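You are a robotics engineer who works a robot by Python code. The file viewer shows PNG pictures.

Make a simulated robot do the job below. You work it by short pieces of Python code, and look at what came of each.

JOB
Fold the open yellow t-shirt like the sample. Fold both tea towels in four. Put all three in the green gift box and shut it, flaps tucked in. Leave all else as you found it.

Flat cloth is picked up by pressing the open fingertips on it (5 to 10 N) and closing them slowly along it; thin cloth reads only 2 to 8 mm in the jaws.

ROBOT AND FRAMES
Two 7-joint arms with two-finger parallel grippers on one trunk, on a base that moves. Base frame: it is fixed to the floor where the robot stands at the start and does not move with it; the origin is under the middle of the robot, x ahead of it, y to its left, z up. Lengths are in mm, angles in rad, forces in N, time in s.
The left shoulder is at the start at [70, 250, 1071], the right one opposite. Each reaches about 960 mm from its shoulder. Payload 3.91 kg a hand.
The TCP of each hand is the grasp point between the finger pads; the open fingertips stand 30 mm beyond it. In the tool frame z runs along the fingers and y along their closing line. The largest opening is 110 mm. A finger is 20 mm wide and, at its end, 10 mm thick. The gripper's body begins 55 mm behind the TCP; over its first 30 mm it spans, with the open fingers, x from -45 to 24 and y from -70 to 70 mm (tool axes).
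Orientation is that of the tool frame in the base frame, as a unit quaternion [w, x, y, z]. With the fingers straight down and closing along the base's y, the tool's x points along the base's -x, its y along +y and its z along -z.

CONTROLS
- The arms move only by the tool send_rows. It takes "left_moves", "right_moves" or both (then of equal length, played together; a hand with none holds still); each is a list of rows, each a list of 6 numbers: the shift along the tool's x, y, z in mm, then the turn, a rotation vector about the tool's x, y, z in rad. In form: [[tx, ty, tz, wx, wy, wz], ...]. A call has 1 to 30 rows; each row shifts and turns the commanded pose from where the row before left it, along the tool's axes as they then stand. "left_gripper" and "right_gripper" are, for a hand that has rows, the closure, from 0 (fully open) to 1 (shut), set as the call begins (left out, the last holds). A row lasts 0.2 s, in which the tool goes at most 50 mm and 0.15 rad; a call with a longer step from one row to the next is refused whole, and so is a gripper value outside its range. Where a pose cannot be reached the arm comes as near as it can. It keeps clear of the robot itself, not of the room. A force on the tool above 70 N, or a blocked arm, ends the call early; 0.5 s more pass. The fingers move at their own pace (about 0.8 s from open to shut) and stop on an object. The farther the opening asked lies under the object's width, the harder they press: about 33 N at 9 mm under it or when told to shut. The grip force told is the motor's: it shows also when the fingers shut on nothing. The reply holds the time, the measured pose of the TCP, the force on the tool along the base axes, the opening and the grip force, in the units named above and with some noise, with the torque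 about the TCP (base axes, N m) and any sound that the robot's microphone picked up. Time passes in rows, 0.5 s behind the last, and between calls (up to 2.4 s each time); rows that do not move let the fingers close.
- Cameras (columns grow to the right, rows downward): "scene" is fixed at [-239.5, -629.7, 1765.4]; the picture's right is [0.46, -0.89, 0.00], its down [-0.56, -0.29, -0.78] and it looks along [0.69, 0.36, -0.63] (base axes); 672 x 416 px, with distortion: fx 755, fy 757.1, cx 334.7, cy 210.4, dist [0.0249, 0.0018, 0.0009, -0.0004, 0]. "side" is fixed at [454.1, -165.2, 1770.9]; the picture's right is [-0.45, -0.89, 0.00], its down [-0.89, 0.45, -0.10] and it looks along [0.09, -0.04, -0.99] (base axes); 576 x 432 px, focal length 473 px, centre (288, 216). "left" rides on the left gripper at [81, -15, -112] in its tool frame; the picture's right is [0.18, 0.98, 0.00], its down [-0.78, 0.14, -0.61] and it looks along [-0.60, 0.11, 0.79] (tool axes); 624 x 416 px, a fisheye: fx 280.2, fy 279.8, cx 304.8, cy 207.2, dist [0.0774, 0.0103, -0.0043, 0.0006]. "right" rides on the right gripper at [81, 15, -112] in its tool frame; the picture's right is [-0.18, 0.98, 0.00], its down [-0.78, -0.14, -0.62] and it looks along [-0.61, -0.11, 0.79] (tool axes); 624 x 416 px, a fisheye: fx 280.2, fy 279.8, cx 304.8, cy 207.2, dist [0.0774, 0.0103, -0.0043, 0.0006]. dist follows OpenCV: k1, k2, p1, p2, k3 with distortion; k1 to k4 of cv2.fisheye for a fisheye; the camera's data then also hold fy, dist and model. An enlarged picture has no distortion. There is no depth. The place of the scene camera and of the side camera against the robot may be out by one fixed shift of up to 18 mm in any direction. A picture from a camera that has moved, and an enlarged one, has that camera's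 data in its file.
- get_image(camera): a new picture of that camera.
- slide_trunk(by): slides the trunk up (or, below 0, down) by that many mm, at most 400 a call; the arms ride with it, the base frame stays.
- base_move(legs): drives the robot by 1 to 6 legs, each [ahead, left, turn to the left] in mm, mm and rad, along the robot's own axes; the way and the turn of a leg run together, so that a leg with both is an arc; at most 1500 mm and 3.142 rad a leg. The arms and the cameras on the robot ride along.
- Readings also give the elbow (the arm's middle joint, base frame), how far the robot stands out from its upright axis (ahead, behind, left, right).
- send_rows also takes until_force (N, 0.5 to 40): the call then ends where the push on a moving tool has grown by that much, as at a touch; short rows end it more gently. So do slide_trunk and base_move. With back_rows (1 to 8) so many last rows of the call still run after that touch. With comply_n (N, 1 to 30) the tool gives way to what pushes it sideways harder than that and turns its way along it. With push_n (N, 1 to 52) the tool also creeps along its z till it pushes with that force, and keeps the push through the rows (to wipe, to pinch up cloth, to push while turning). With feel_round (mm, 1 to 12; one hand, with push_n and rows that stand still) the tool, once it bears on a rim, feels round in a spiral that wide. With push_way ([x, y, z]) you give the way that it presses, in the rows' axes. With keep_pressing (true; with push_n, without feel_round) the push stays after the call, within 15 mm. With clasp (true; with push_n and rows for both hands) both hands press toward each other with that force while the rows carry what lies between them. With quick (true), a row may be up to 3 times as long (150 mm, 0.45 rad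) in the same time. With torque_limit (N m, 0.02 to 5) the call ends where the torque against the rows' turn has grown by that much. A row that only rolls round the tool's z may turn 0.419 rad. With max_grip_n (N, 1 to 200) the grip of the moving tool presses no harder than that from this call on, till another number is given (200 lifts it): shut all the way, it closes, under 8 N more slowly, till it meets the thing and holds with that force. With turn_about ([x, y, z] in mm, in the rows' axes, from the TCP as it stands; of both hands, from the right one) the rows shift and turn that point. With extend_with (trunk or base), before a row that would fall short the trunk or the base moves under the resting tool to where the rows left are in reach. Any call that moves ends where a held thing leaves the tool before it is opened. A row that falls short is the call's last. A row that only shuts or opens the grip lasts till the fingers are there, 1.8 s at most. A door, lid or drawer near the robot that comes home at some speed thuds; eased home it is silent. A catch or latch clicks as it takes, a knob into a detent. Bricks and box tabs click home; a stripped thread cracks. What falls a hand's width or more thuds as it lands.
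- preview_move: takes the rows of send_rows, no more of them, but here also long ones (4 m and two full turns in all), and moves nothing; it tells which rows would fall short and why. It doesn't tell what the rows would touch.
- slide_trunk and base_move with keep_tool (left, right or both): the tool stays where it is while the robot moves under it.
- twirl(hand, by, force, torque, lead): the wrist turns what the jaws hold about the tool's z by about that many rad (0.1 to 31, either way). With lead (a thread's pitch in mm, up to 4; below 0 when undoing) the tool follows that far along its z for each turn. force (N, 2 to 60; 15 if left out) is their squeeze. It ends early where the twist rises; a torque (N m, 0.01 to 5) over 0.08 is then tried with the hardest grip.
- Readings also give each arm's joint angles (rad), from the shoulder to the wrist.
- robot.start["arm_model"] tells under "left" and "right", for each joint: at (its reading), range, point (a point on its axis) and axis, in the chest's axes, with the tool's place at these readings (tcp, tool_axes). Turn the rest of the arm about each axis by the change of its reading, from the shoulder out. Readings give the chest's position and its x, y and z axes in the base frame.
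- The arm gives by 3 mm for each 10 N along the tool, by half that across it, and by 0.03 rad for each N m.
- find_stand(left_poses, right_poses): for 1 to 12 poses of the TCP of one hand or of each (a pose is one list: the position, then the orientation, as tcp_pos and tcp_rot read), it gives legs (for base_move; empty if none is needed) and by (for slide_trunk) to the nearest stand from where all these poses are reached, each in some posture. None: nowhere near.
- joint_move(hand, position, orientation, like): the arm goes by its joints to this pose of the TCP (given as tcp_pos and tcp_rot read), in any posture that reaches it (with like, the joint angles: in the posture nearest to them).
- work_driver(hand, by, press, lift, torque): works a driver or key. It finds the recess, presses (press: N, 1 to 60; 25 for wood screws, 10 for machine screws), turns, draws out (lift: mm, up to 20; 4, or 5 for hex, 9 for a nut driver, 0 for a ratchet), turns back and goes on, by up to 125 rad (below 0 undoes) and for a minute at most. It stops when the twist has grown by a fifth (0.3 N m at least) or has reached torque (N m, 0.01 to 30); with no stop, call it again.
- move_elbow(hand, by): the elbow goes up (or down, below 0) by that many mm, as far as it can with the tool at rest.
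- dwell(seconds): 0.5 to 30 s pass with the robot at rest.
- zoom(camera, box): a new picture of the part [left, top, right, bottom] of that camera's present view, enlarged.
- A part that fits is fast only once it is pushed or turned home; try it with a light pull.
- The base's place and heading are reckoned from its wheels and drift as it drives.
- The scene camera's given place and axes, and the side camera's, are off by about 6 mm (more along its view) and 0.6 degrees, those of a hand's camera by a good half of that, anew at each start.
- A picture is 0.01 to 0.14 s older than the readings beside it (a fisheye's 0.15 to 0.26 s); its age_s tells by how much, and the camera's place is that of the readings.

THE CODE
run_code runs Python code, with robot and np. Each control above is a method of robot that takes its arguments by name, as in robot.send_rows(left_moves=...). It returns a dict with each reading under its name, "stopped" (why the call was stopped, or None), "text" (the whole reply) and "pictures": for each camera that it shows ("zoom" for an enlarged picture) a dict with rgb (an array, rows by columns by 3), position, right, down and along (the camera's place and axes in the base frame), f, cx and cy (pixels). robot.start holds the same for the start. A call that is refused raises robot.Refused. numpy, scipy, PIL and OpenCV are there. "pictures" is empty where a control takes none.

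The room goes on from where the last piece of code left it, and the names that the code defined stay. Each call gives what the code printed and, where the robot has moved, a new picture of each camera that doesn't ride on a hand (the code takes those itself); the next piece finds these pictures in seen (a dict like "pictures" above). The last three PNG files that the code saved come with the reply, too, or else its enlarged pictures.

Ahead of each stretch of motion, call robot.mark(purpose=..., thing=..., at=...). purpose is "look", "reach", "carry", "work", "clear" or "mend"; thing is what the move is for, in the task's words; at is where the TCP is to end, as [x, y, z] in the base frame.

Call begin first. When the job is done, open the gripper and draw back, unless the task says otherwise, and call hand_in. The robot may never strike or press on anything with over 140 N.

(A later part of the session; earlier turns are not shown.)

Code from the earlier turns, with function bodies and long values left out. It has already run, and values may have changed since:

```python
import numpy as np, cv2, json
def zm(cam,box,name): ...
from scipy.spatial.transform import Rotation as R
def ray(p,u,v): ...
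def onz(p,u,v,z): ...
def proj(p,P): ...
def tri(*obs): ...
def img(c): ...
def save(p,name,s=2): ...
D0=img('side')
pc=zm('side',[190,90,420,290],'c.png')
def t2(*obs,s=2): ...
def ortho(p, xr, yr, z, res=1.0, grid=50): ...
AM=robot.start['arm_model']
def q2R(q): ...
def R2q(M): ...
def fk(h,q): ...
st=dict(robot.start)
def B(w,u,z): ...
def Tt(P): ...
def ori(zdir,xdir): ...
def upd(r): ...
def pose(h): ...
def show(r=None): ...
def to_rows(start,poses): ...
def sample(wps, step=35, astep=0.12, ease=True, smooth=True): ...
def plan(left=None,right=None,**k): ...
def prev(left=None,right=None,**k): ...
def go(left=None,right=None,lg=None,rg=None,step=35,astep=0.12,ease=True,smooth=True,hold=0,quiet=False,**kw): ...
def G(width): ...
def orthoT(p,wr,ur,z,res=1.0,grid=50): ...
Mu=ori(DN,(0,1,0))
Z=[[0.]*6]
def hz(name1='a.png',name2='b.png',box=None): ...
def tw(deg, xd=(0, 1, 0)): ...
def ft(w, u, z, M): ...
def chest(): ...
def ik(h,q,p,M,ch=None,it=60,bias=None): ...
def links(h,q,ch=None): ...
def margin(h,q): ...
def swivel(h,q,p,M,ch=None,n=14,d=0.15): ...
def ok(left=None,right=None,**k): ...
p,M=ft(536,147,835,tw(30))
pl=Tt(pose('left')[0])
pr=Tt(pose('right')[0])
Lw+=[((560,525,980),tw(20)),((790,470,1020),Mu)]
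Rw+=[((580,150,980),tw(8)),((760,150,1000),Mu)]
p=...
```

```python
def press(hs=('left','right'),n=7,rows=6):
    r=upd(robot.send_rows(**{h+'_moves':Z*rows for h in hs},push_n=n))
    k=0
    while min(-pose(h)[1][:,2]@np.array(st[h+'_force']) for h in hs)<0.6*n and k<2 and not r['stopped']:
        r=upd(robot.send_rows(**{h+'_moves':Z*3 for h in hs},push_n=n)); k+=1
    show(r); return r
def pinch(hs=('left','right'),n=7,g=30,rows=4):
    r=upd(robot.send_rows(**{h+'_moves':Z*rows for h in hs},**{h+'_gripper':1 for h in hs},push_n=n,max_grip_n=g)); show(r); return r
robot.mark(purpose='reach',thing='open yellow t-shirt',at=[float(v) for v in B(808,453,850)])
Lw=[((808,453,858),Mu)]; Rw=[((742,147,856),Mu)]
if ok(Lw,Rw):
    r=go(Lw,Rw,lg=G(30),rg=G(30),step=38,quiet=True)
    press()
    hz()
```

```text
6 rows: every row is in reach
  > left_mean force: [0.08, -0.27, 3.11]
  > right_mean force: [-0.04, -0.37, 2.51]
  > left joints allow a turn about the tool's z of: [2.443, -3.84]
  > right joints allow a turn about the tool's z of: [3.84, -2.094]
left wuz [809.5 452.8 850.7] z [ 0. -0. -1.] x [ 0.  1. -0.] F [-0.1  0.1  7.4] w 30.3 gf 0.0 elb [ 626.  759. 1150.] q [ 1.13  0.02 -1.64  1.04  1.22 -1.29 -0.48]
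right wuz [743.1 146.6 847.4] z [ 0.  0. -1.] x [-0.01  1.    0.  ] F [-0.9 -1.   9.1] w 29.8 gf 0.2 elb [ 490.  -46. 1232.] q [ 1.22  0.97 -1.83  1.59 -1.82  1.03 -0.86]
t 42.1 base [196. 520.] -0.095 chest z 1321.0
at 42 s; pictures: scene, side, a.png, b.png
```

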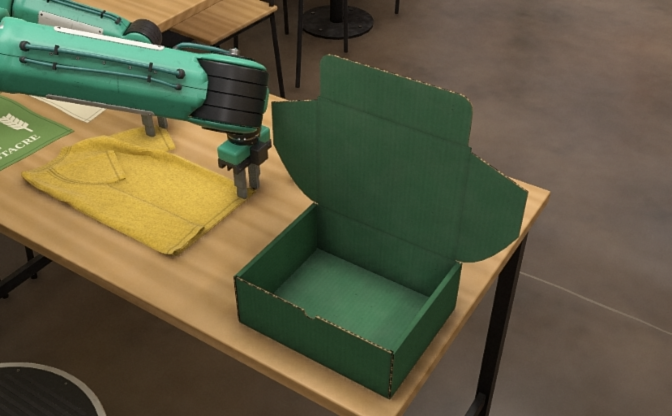

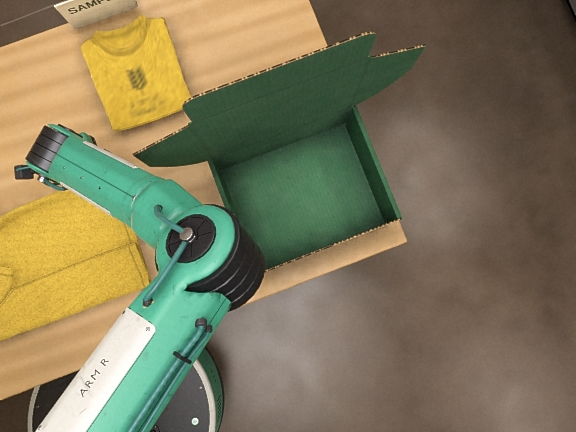

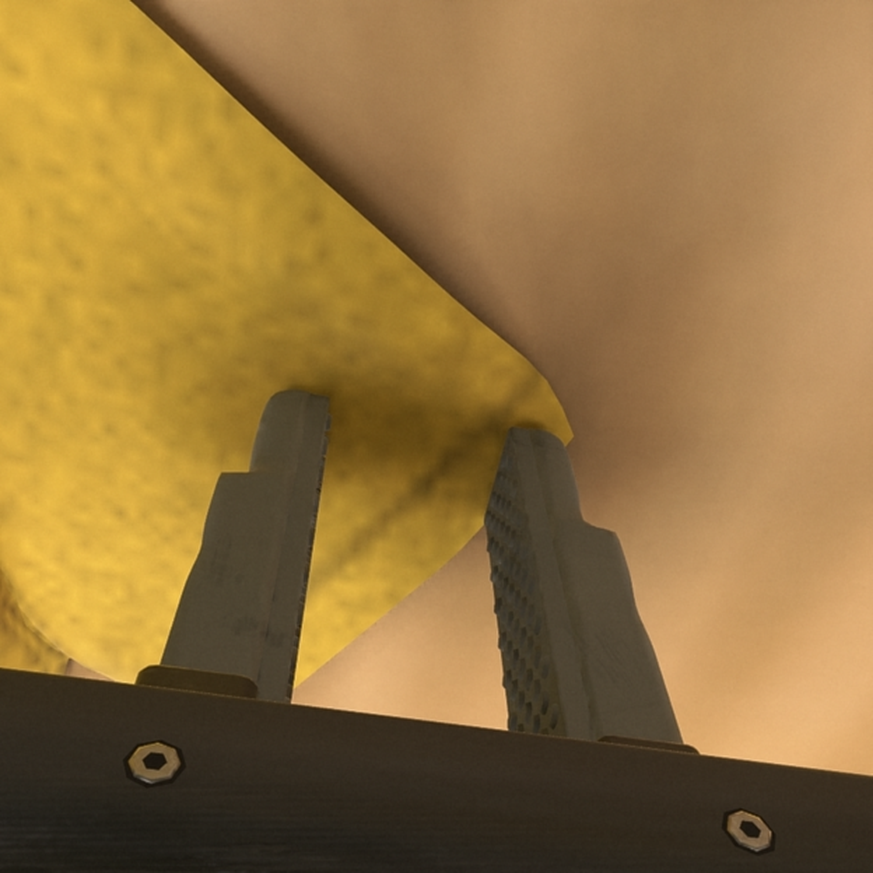

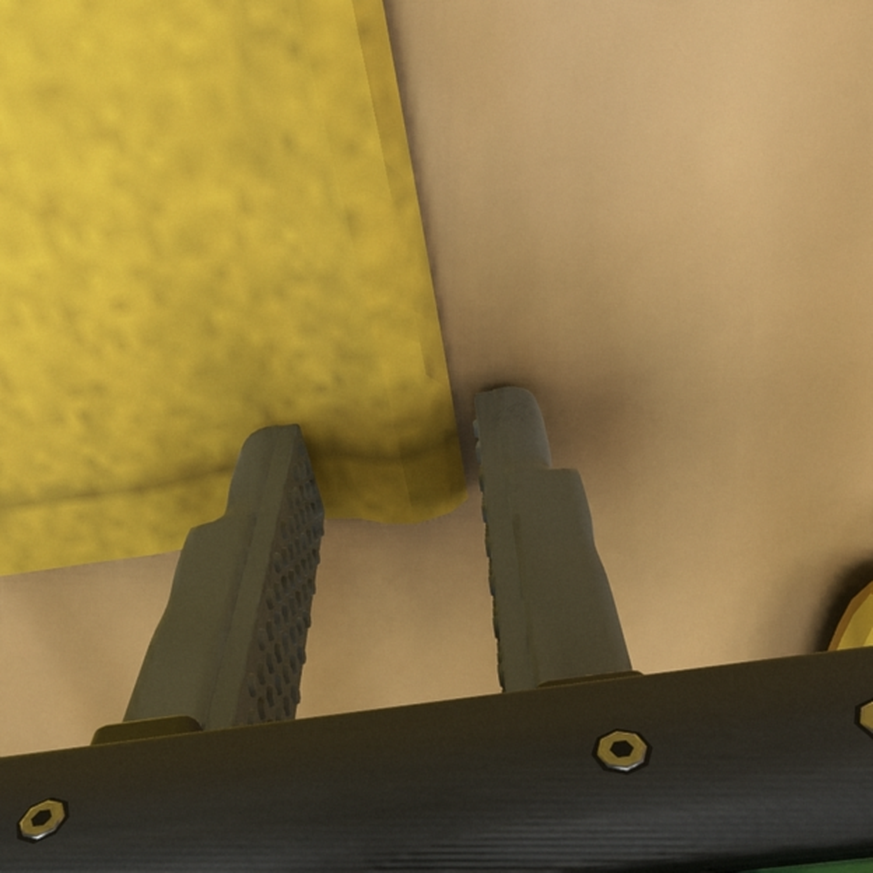

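```python
pinch()
hz()
p=zm('scene',[0,80,300,280],'c.png'); save(p,'c.png',1.5)
```

```text
> left_mean force: [0.77, 0.85, 6.81]
  > right_mean force: [-1.36, -0.74, 7.06]
  > left joints allow a turn about the tool's z of: [2.443, -3.84]
  > right joints allow a turn about the tool's z of: [3.84, -2.094]
left wuz [809.3 452.6 850.8] z [ 0. -0. -1.] x [ 0.  1. -0.] F [0.8 0.9 6.8] w 1.9 gf 33.0 elb [ 625.  760. 1150.] q [ 1.13  0.02 -1.64  1.05  1.21 -1.29 -0.48]
right wuz [742.8 146.8 847.4] z [-0. -0. -1.] x [-0.01  1.   -0.  ] F [-1.3 -0.7  7.6] w 2.4 gf 32.9 elb [ 490.  -46. 1232.] q [ 1.22  0.97 -1.83  1.6  -1.82  1.04 -0.86]
t 43.9 base [196. 520.] -0.095 chest z 1320.8
at 44 s; pictures: scene, side, a.png, b.png, c.png
```

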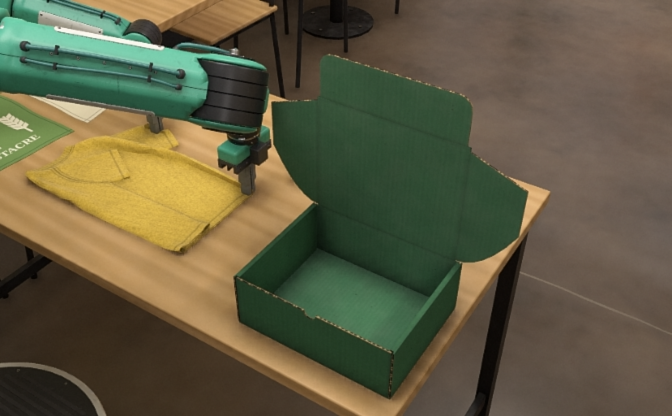

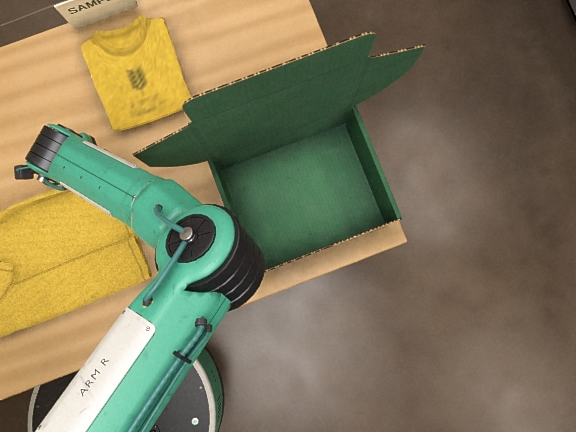

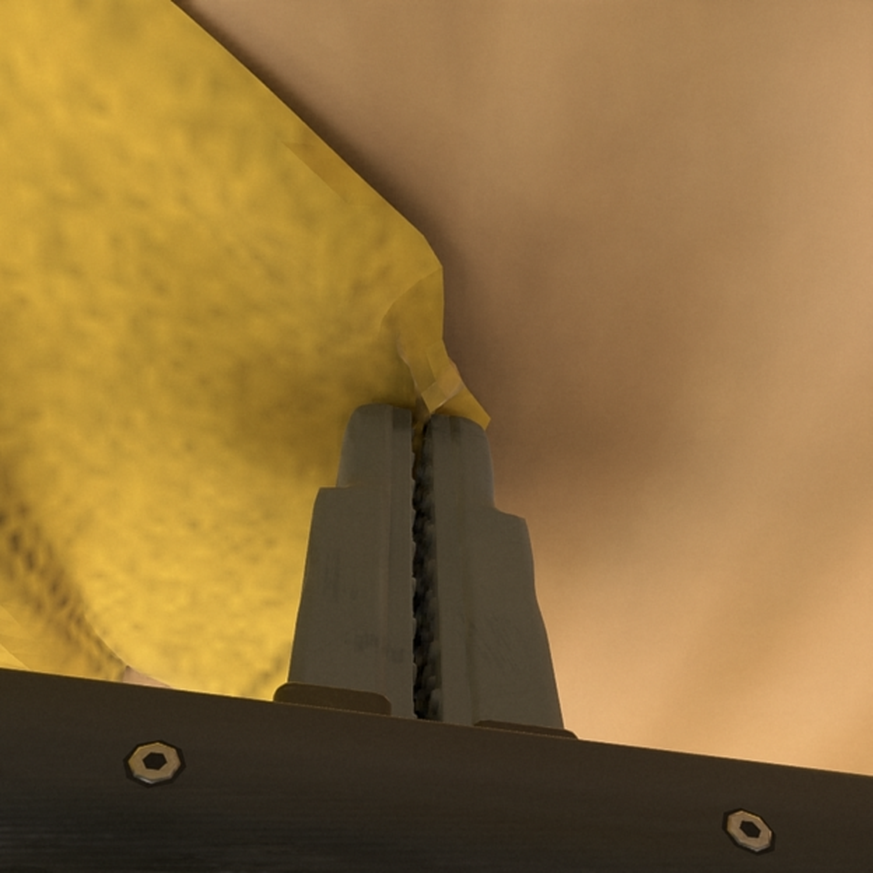

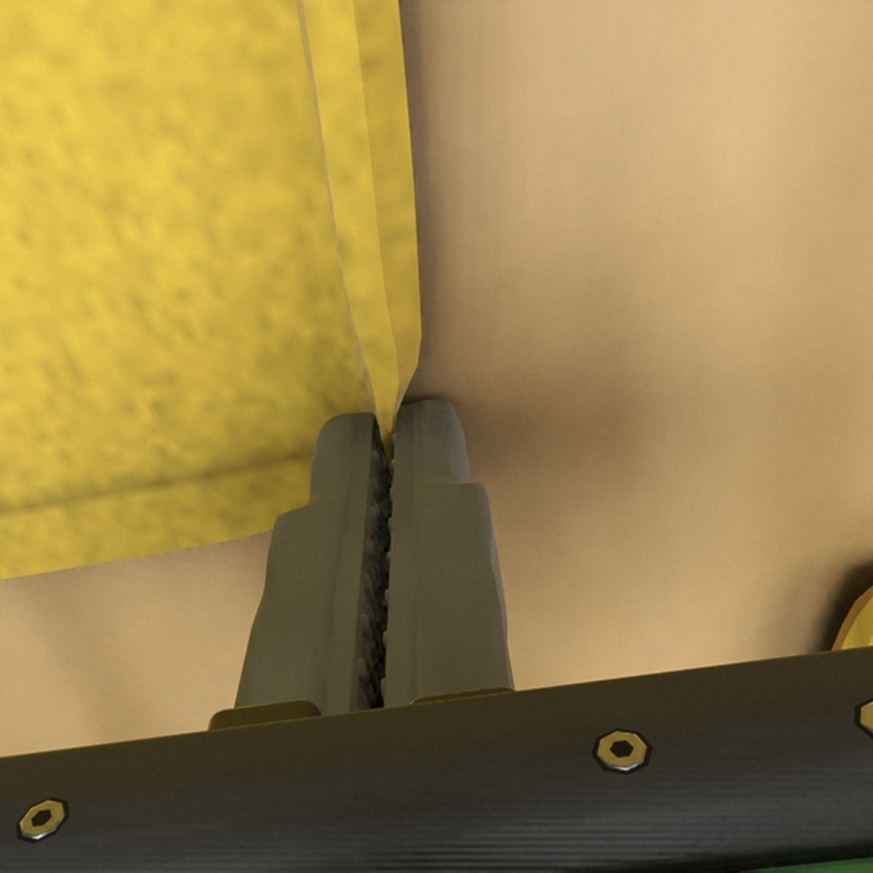

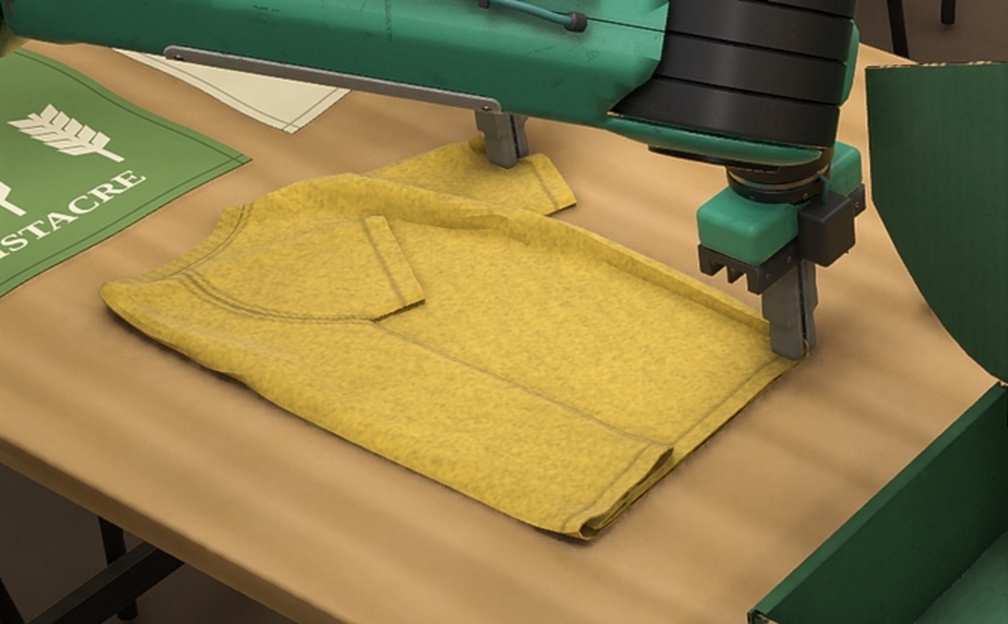

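```python
Lw=[];Rw=[]
for a,t in [(25,0),(55,0),(90,8),(125,20),(155,30)]:
    c,s=np.cos(np.radians(a)),np.sin(np.radians(a))
    Lw.append(ft(699+116*c,453,822+114*s+14*a/180,tw(t))); Rw.append(ft(701+42*c,147,819+46*s+12*a/180,tw(t*0.9)))
Lw.append(ft(584,453,848,tw(35))); Rw.append(ft(659,147,836,tw(30)))
robot.mark(purpose='work',thing='open yellow t-shirt',at=[float(v) for v in B(*Lw[-1][0])])
if ok(Lw,Rw,step=22):
    r=go(Lw,Rw,step=22)
    hz(box=[60,0,560,400])
    p=zm('scene',[0,80,300,280],'c.png'); save(p,'c.png',1.5)
```

```text
18 rows: every row is in reach
  > left joints allow a turn about the tool's z of: [4.189, -3.84]
  > right joints allow a turn about the tool's z of: [4.712, -2.793]
left wuz [566.5 452.3 869.4] z [ 0.57  0.01 -0.82] x [-0.01  1.    0.  ] F [ 0.5 -0.4  0.3] w 1.8 gf 32.7 elb [ 612.  775. 1123.] q [ 1.08  0.05 -2.04  1.92  0.39 -1.66  0.55]
right wuz [644.3 147.3 858.8] z [ 0.5  -0.   -0.87] x [ 0.  1. -0.] F [-0.1  0.1 -0.2] w 2.4 gf 33.1 elb [ 377. -103. 1238.] q [ 0.97  1.26 -1.82  2.08 -2.84  0.82 -0.13]
t 48.0 base [196. 520.] -0.095 chest z 1320.2
at 48 s; pictures: scene, side, a.png, b.png, c.png
```

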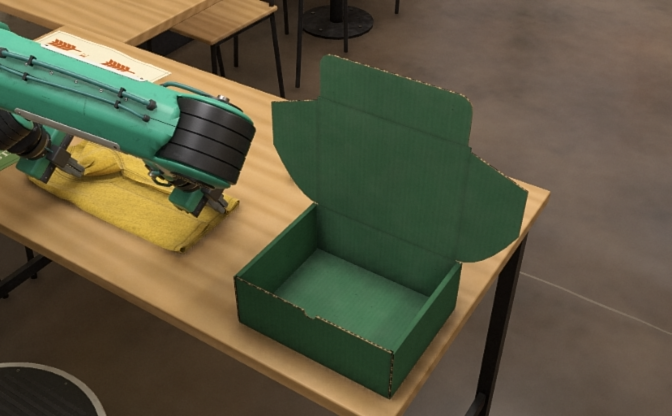

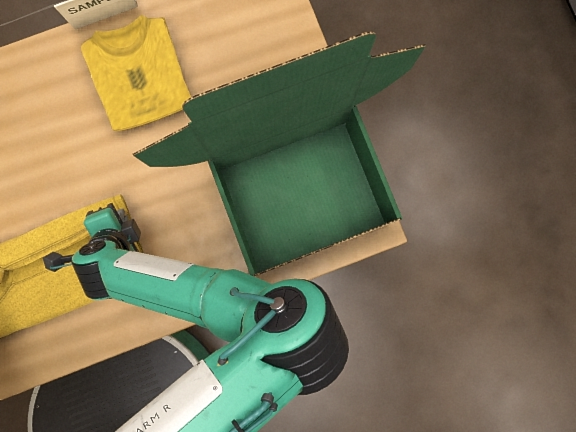

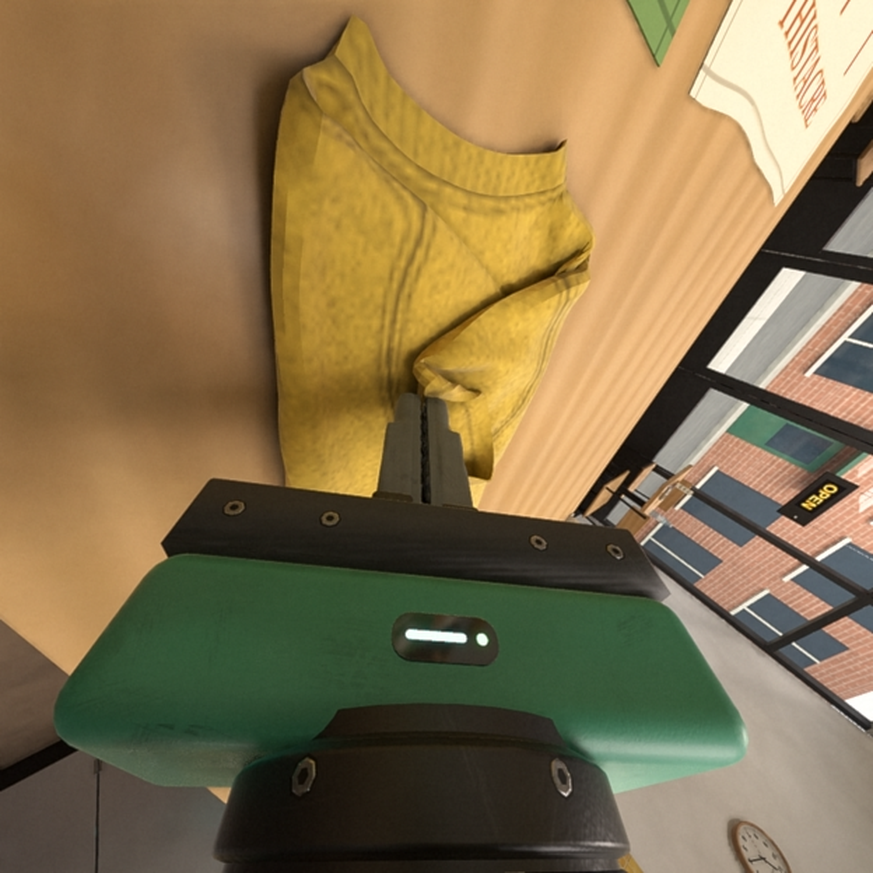

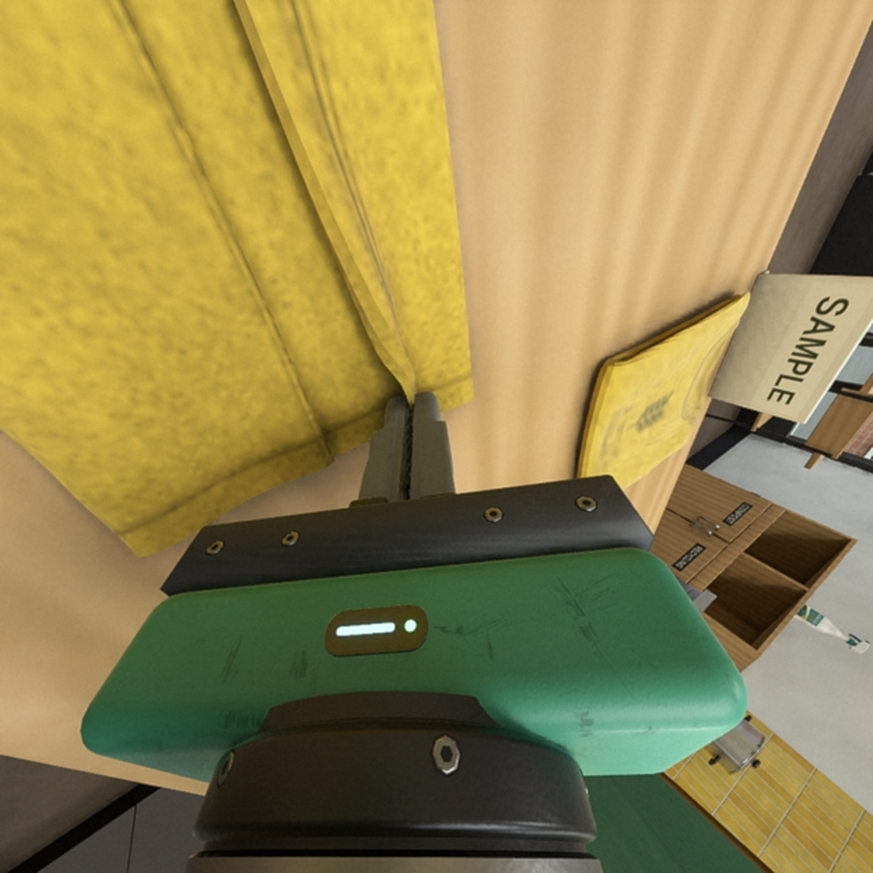

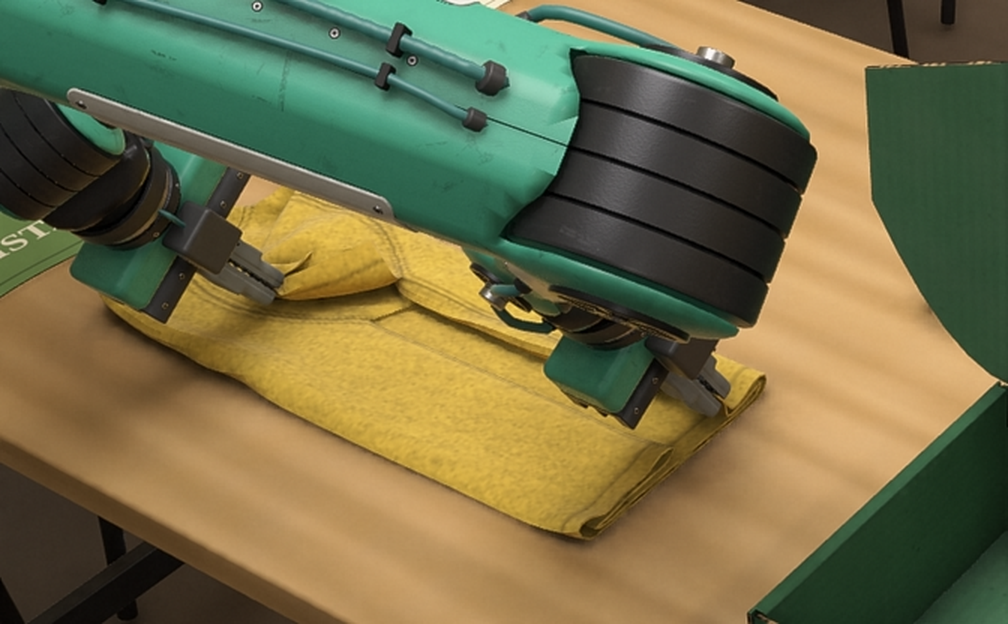

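```python
L5=img('left');R5=img('right')
a=orthoT(L5,(480,780),(350,620),826,0.4,25); b=orthoT(R5,(480,780),(100,350),824,0.4,25)
save(np.hstack([a,b]),'a.png',1)
p=zm('side',[0,160,200,350],'c.png'); save(orthoT(p,(480,780),(100,480),826,0.4,25),'b.png',1)
save(orthoT(pc if False else D0,(780,1080),(-100,150),835,0.4,25),'c.png',1)
```

```text
at 48 s; pictures: a.png, b.png, c.png
```

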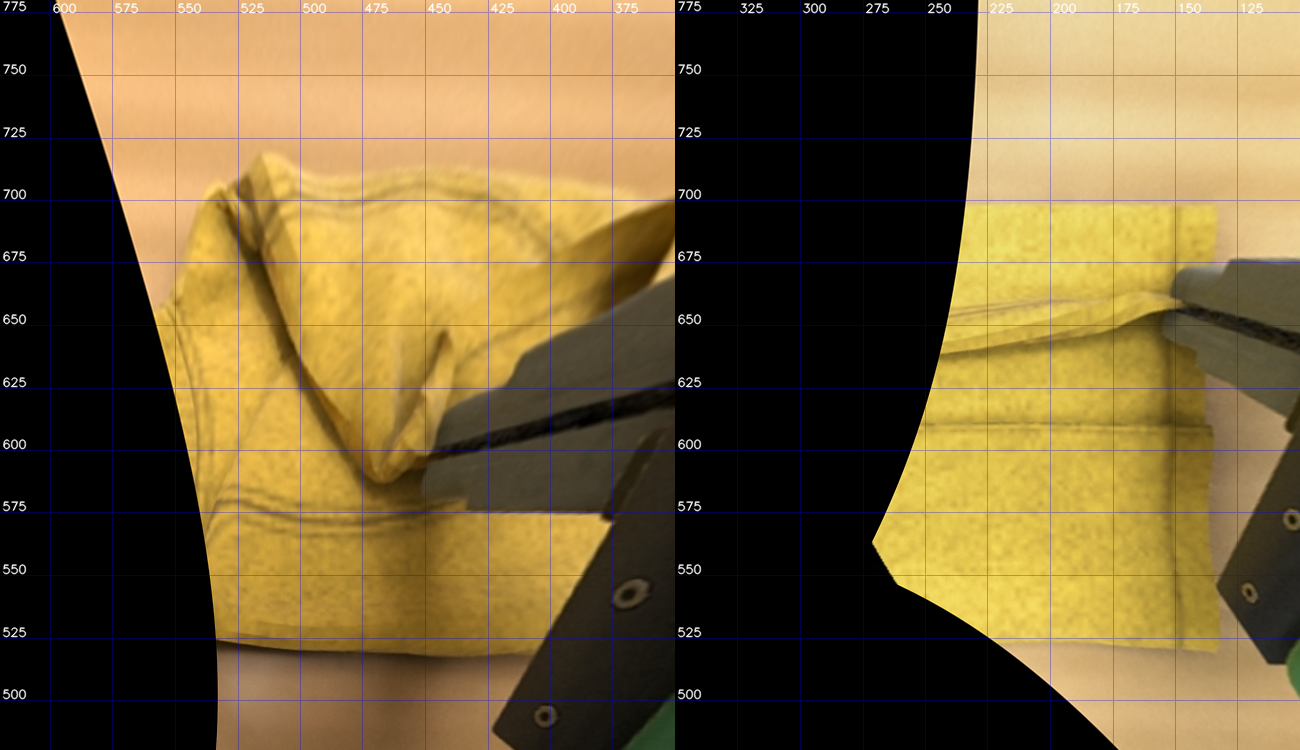

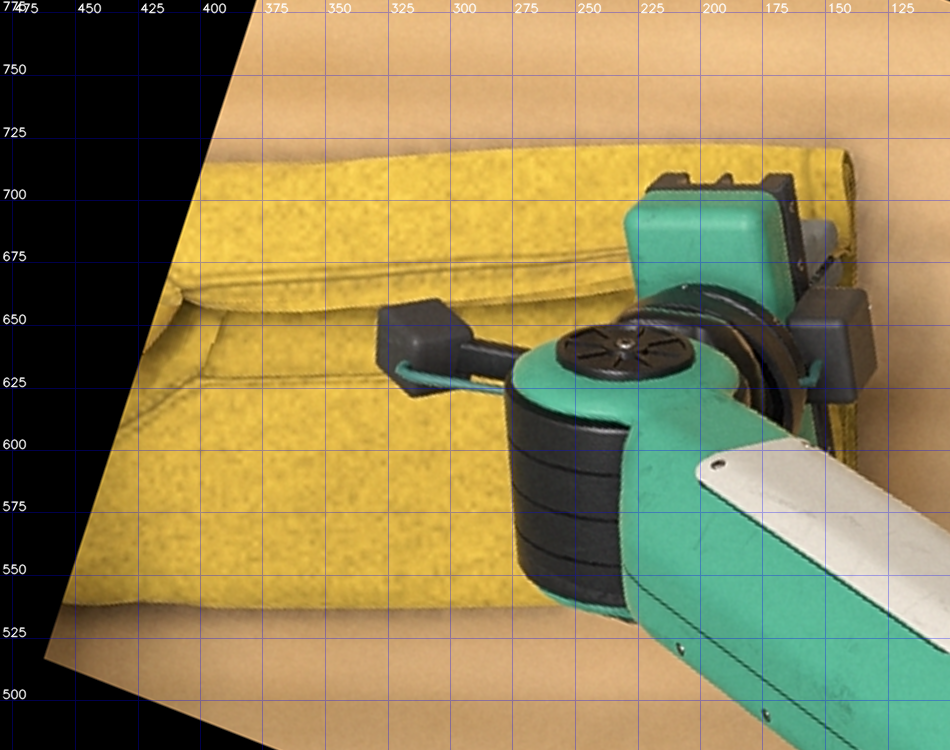

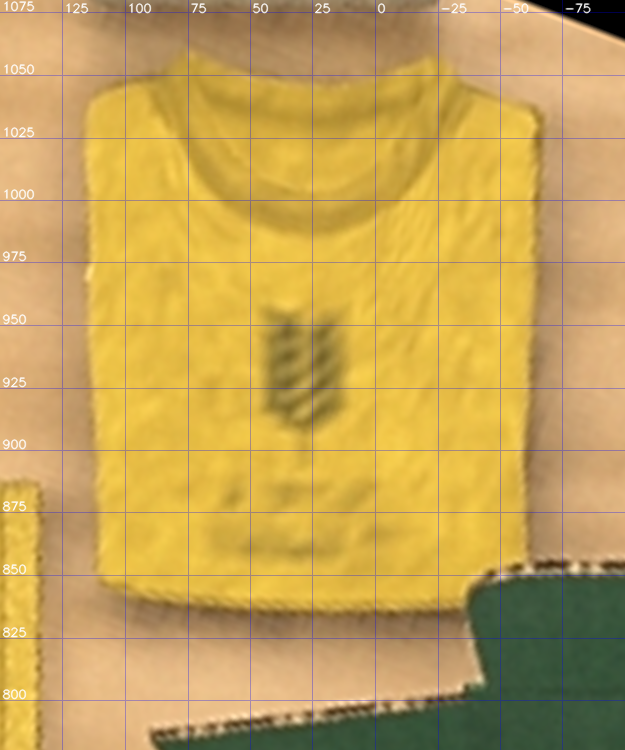

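```python
def lean(au,aw,xd):  # fingers lean toward +u by au, toward +w by aw (deg)
    return ori((np.tan(np.radians(aw)),np.tan(np.radians(au)),-1),xd)
Lw=[ft(574,453,844,tw(35))]; Rw=[ft(653,147,832,tw(27))]
ML=lean(0,10,(-1,0,0)); MR=lean(0,-10,(1,0,0))
L2w=[((535,453,895),tw(30)),((520,510,950),ori((0.35,0,-1),(-0.7,0.7,0))),ft(540,548,935,ML)]
R2w=[((620,147,885),tw(22)),((680,330,975),ori((0.0,0,-1),(0.7,0.7,0))),ft(682,540,935,MR)]
if ok(Lw+L2w,Rw+R2w):
    r=go(Lw,Rw,step=20,quiet=True)
    robot.mark(purpose='clear',thing='open yellow t-shirt',at=[float(v) for v in B(535,453,895)])
    r=go([(None,None)],[(None,None)],lg=G(20),rg=G(20),quiet=True)
    robot.mark(purpose='reach',thing='open yellow t-shirt',at=[float(v) for v in B(540,548,850)])
    r=go(L2w,R2w,step=38,astep=0.14)
    L6=img('left');R6=img('right')
    a=orthoT(L6,(470,760),(400,640),828,0.4,25); b=orthoT(R6,(470,760),(400,640),828,0.4,25)
    save(np.hstack([a,b]),'a.png',1)
    p=zm('scene',[0,80,300,280],'c.png'); save(p,'c.png',1.5)
    p=zm('side',[0,160,200,350],'b.png'); save(orthoT(p,(480,780),(100,480),826,0.4,25),'b.png',1)
```

```text
17 rows: every row is in reach
  > left joints allow a turn about the tool's z of: [5.76, -1.396]
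  > right joints allow a turn about the tool's z of: [1.745, -4.363]
left wuz [533.8 548.7 964. ] z [ 0.18 -0.   -0.98] x [-0.98  0.   -0.18] F [-0.1 -0.4  0.1] w 19.8 gf 0.2 elb [ 556.  908. 1082.] q [ 0.89  0.4  -1.52  2.27  0.76 -1.82  1.73]
right wuz [685.1 541.  962.2] z [-0.18 -0.   -0.98] x [ 0.98  0.   -0.18] F [-0.1  0.4  0.2] w 20.4 gf 0.0 elb [ 627.  182. 1175.] q [ 1.19  0.28 -1.54  1.65 -1.78  1.57  1.38]
t 54.3 base [196. 520.] -0.095 chest z 1319.5
at 54 s; pictures: scene, side, a.png, c.png, b.png
```

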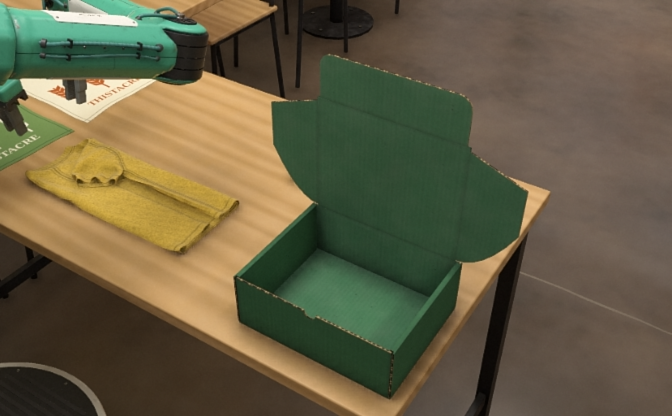

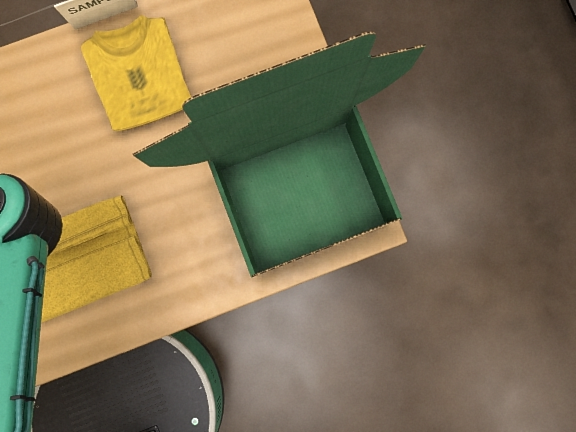

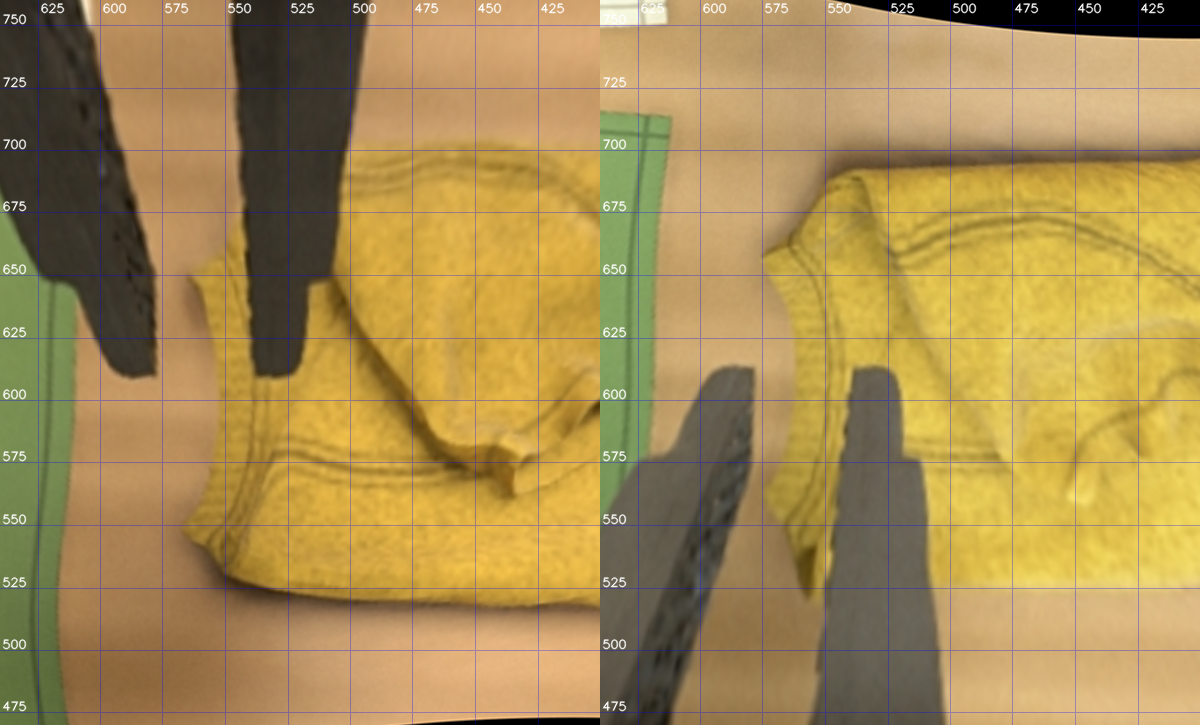

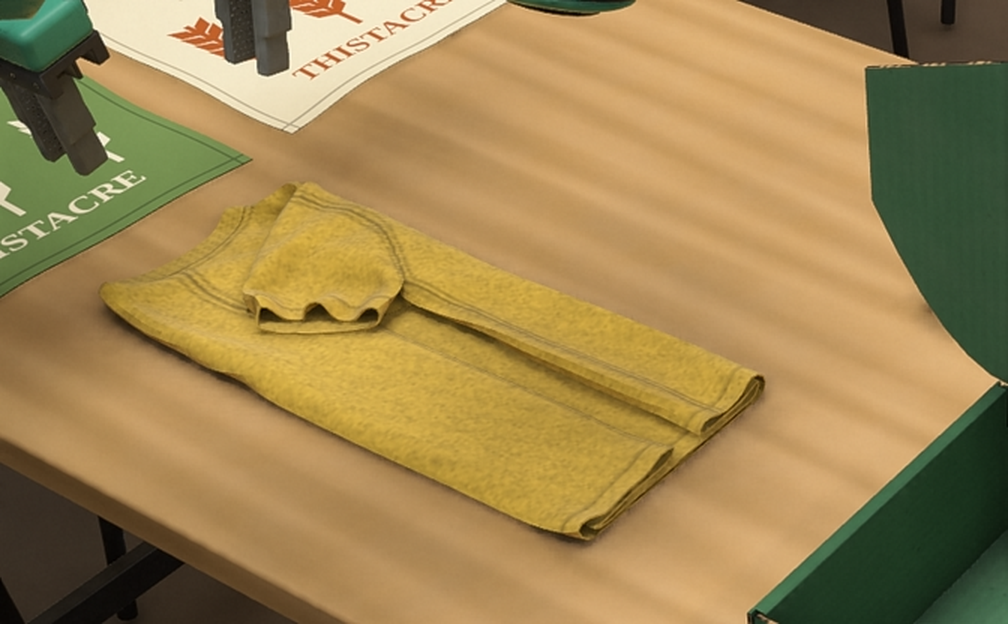

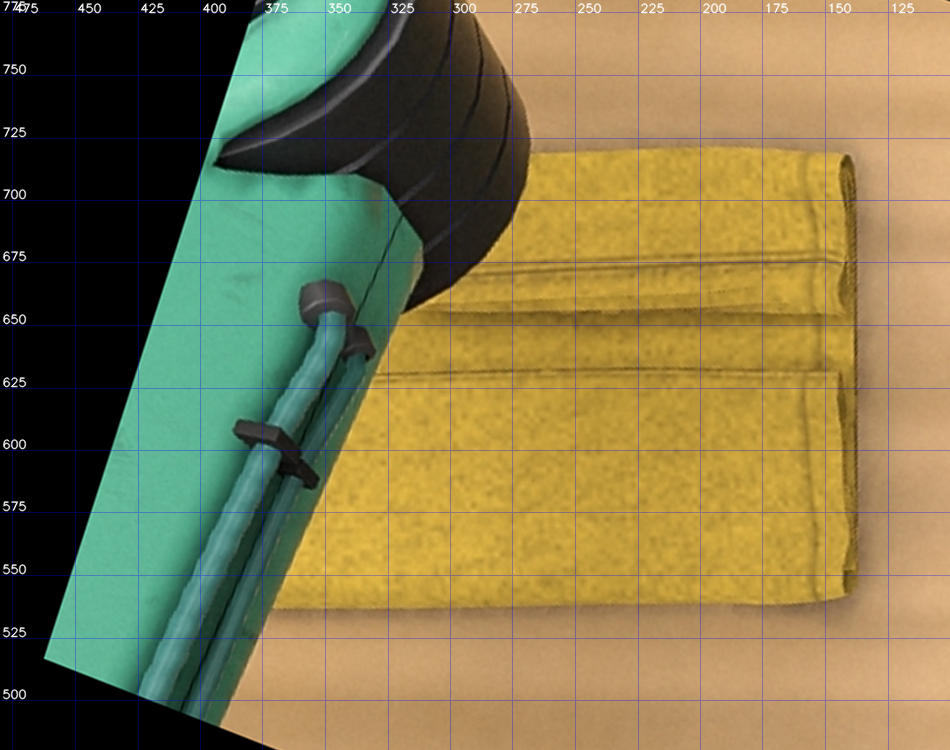

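```python
ML=lean(-3,6,(-1,0,0)); MR=lean(-3,-6,(1,0,0))
Lw=[ft(543,536,834,ML)]; Rw=[ft(674,533,832,MR)]
if ok(Lw,Rw):
    r=go(Lw,Rw,lg=G(42),rg=G(42),step=30,quiet=True)
    press(n=8)
    hz(box=[150,40,470,300])
    Dh=zm('side',[0,160,200,350],'c.png')
```

```text
4 rows: every row is in reach
  > left_mean force: [0.2, -0.17, 1.38]
  > right_mean force: [0.3, -0.06, 1.31]
  > left joints allow a turn about the tool's z of: [5.411, -2.443]
  > right joints allow a turn about the tool's z of: [2.094, -4.363]
left wuz [541.3 536.5 852.7] z [ 0.1  -0.05 -0.99] x [-0.99 -0.01 -0.1 ] F [0.4 1.5 9.4] w 41.9 gf 0.3 elb [ 520.  917. 1049.] q [ 0.76  0.42 -1.59  2.03  0.64 -1.54  1.62]
right wuz [676.4 534.  849.4] z [-0.1  -0.05 -0.99] x [ 0.99 -0.   -0.1 ] F [ 1.2 -0.2  6.8] w 42.4 gf 0.2 elb [ 606.  195. 1129.] q [ 1.06  0.24 -1.67  1.54 -1.98  1.43  1.36]
t 57.1 base [196. 520.] -0.095 chest z 1320.4
at 57 s; pictures: scene, side, a.png, b.png, c.png
```

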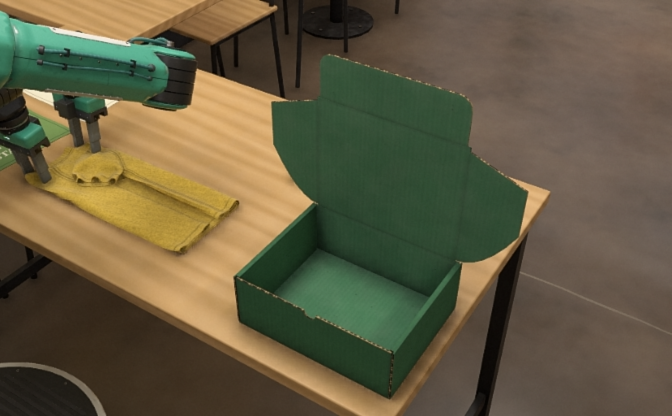

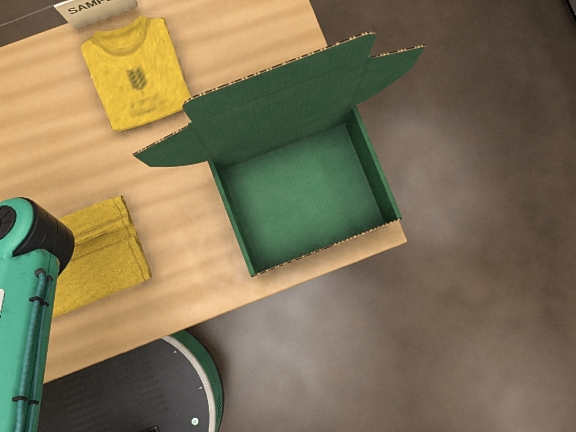

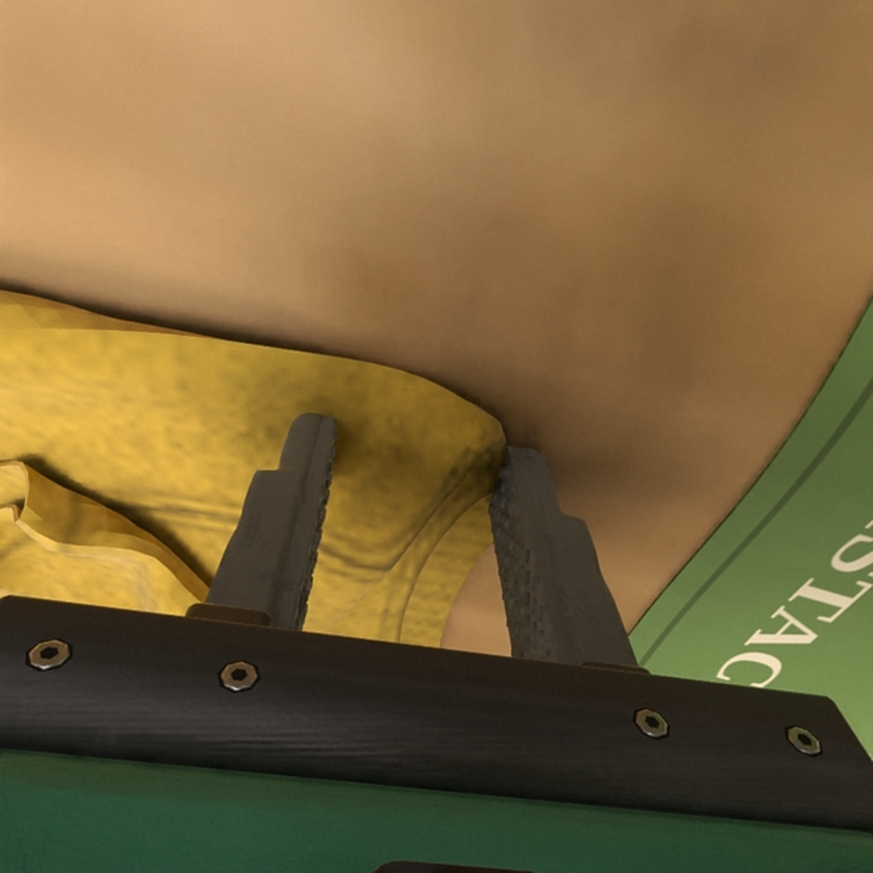

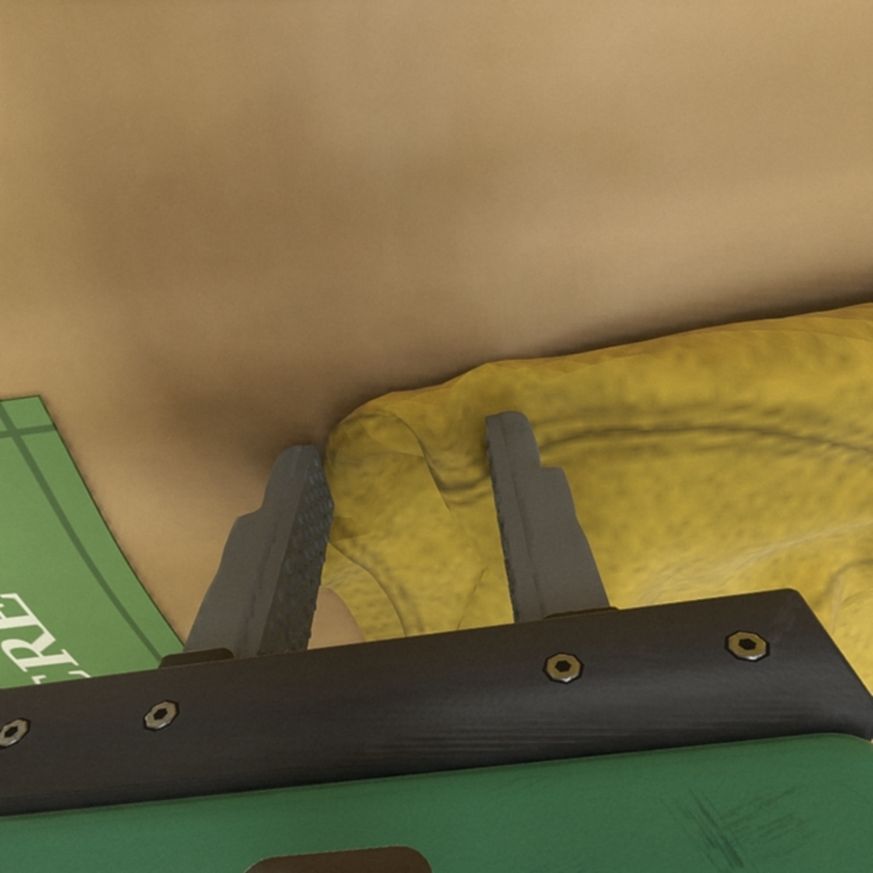

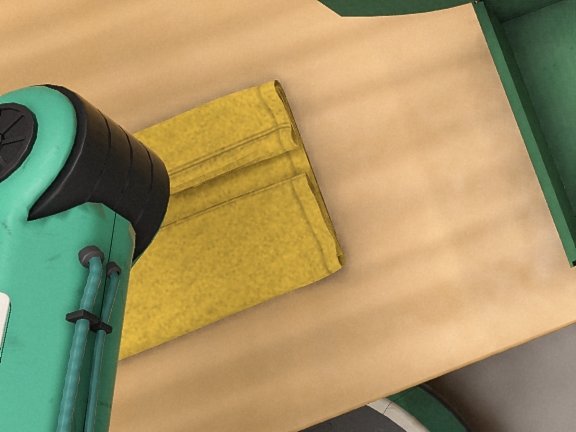

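```python
pinch(n=8,g=20)
hz(box=[150,40,470,300])
p=zm('side',[0,160,200,350],'c.png'); save(orthoT(p,(480,780),(100,480),826,0.4,25),'c.png',1)
```

```text
> left_mean force: [0.59, -1.98, 8.56]
  > right_mean force: [-0.4, -0.22, 8.24]
  > left joints allow a turn about the tool's z of: [5.411, -2.443]
  > right joints allow a turn about the tool's z of: [2.094, -4.363]
left wuz [542.1 535.5 853.5] z [ 0.11 -0.06 -0.99] x [-0.99 -0.01 -0.11] F [ 0.9 -1.8  8.7] w 5.0 gf 20.9 elb [ 519.  918. 1049.] q [ 0.76  0.42 -1.58  2.04  0.64 -1.54  1.62]
right wuz [676.2 534.5 850.5] z [-0.11 -0.06 -0.99] x [ 0.99 -0.   -0.11] F [-0.8 -0.5  8.4] w 4.6 gf 21.2 elb [ 607.  196. 1129.] q [ 1.07  0.24 -1.67  1.54 -1.97  1.43  1.36]
t 60.5 base [196. 520.] -0.095 chest z 1320.2
at 61 s; pictures: scene, side, a.png, b.png, c.png
```

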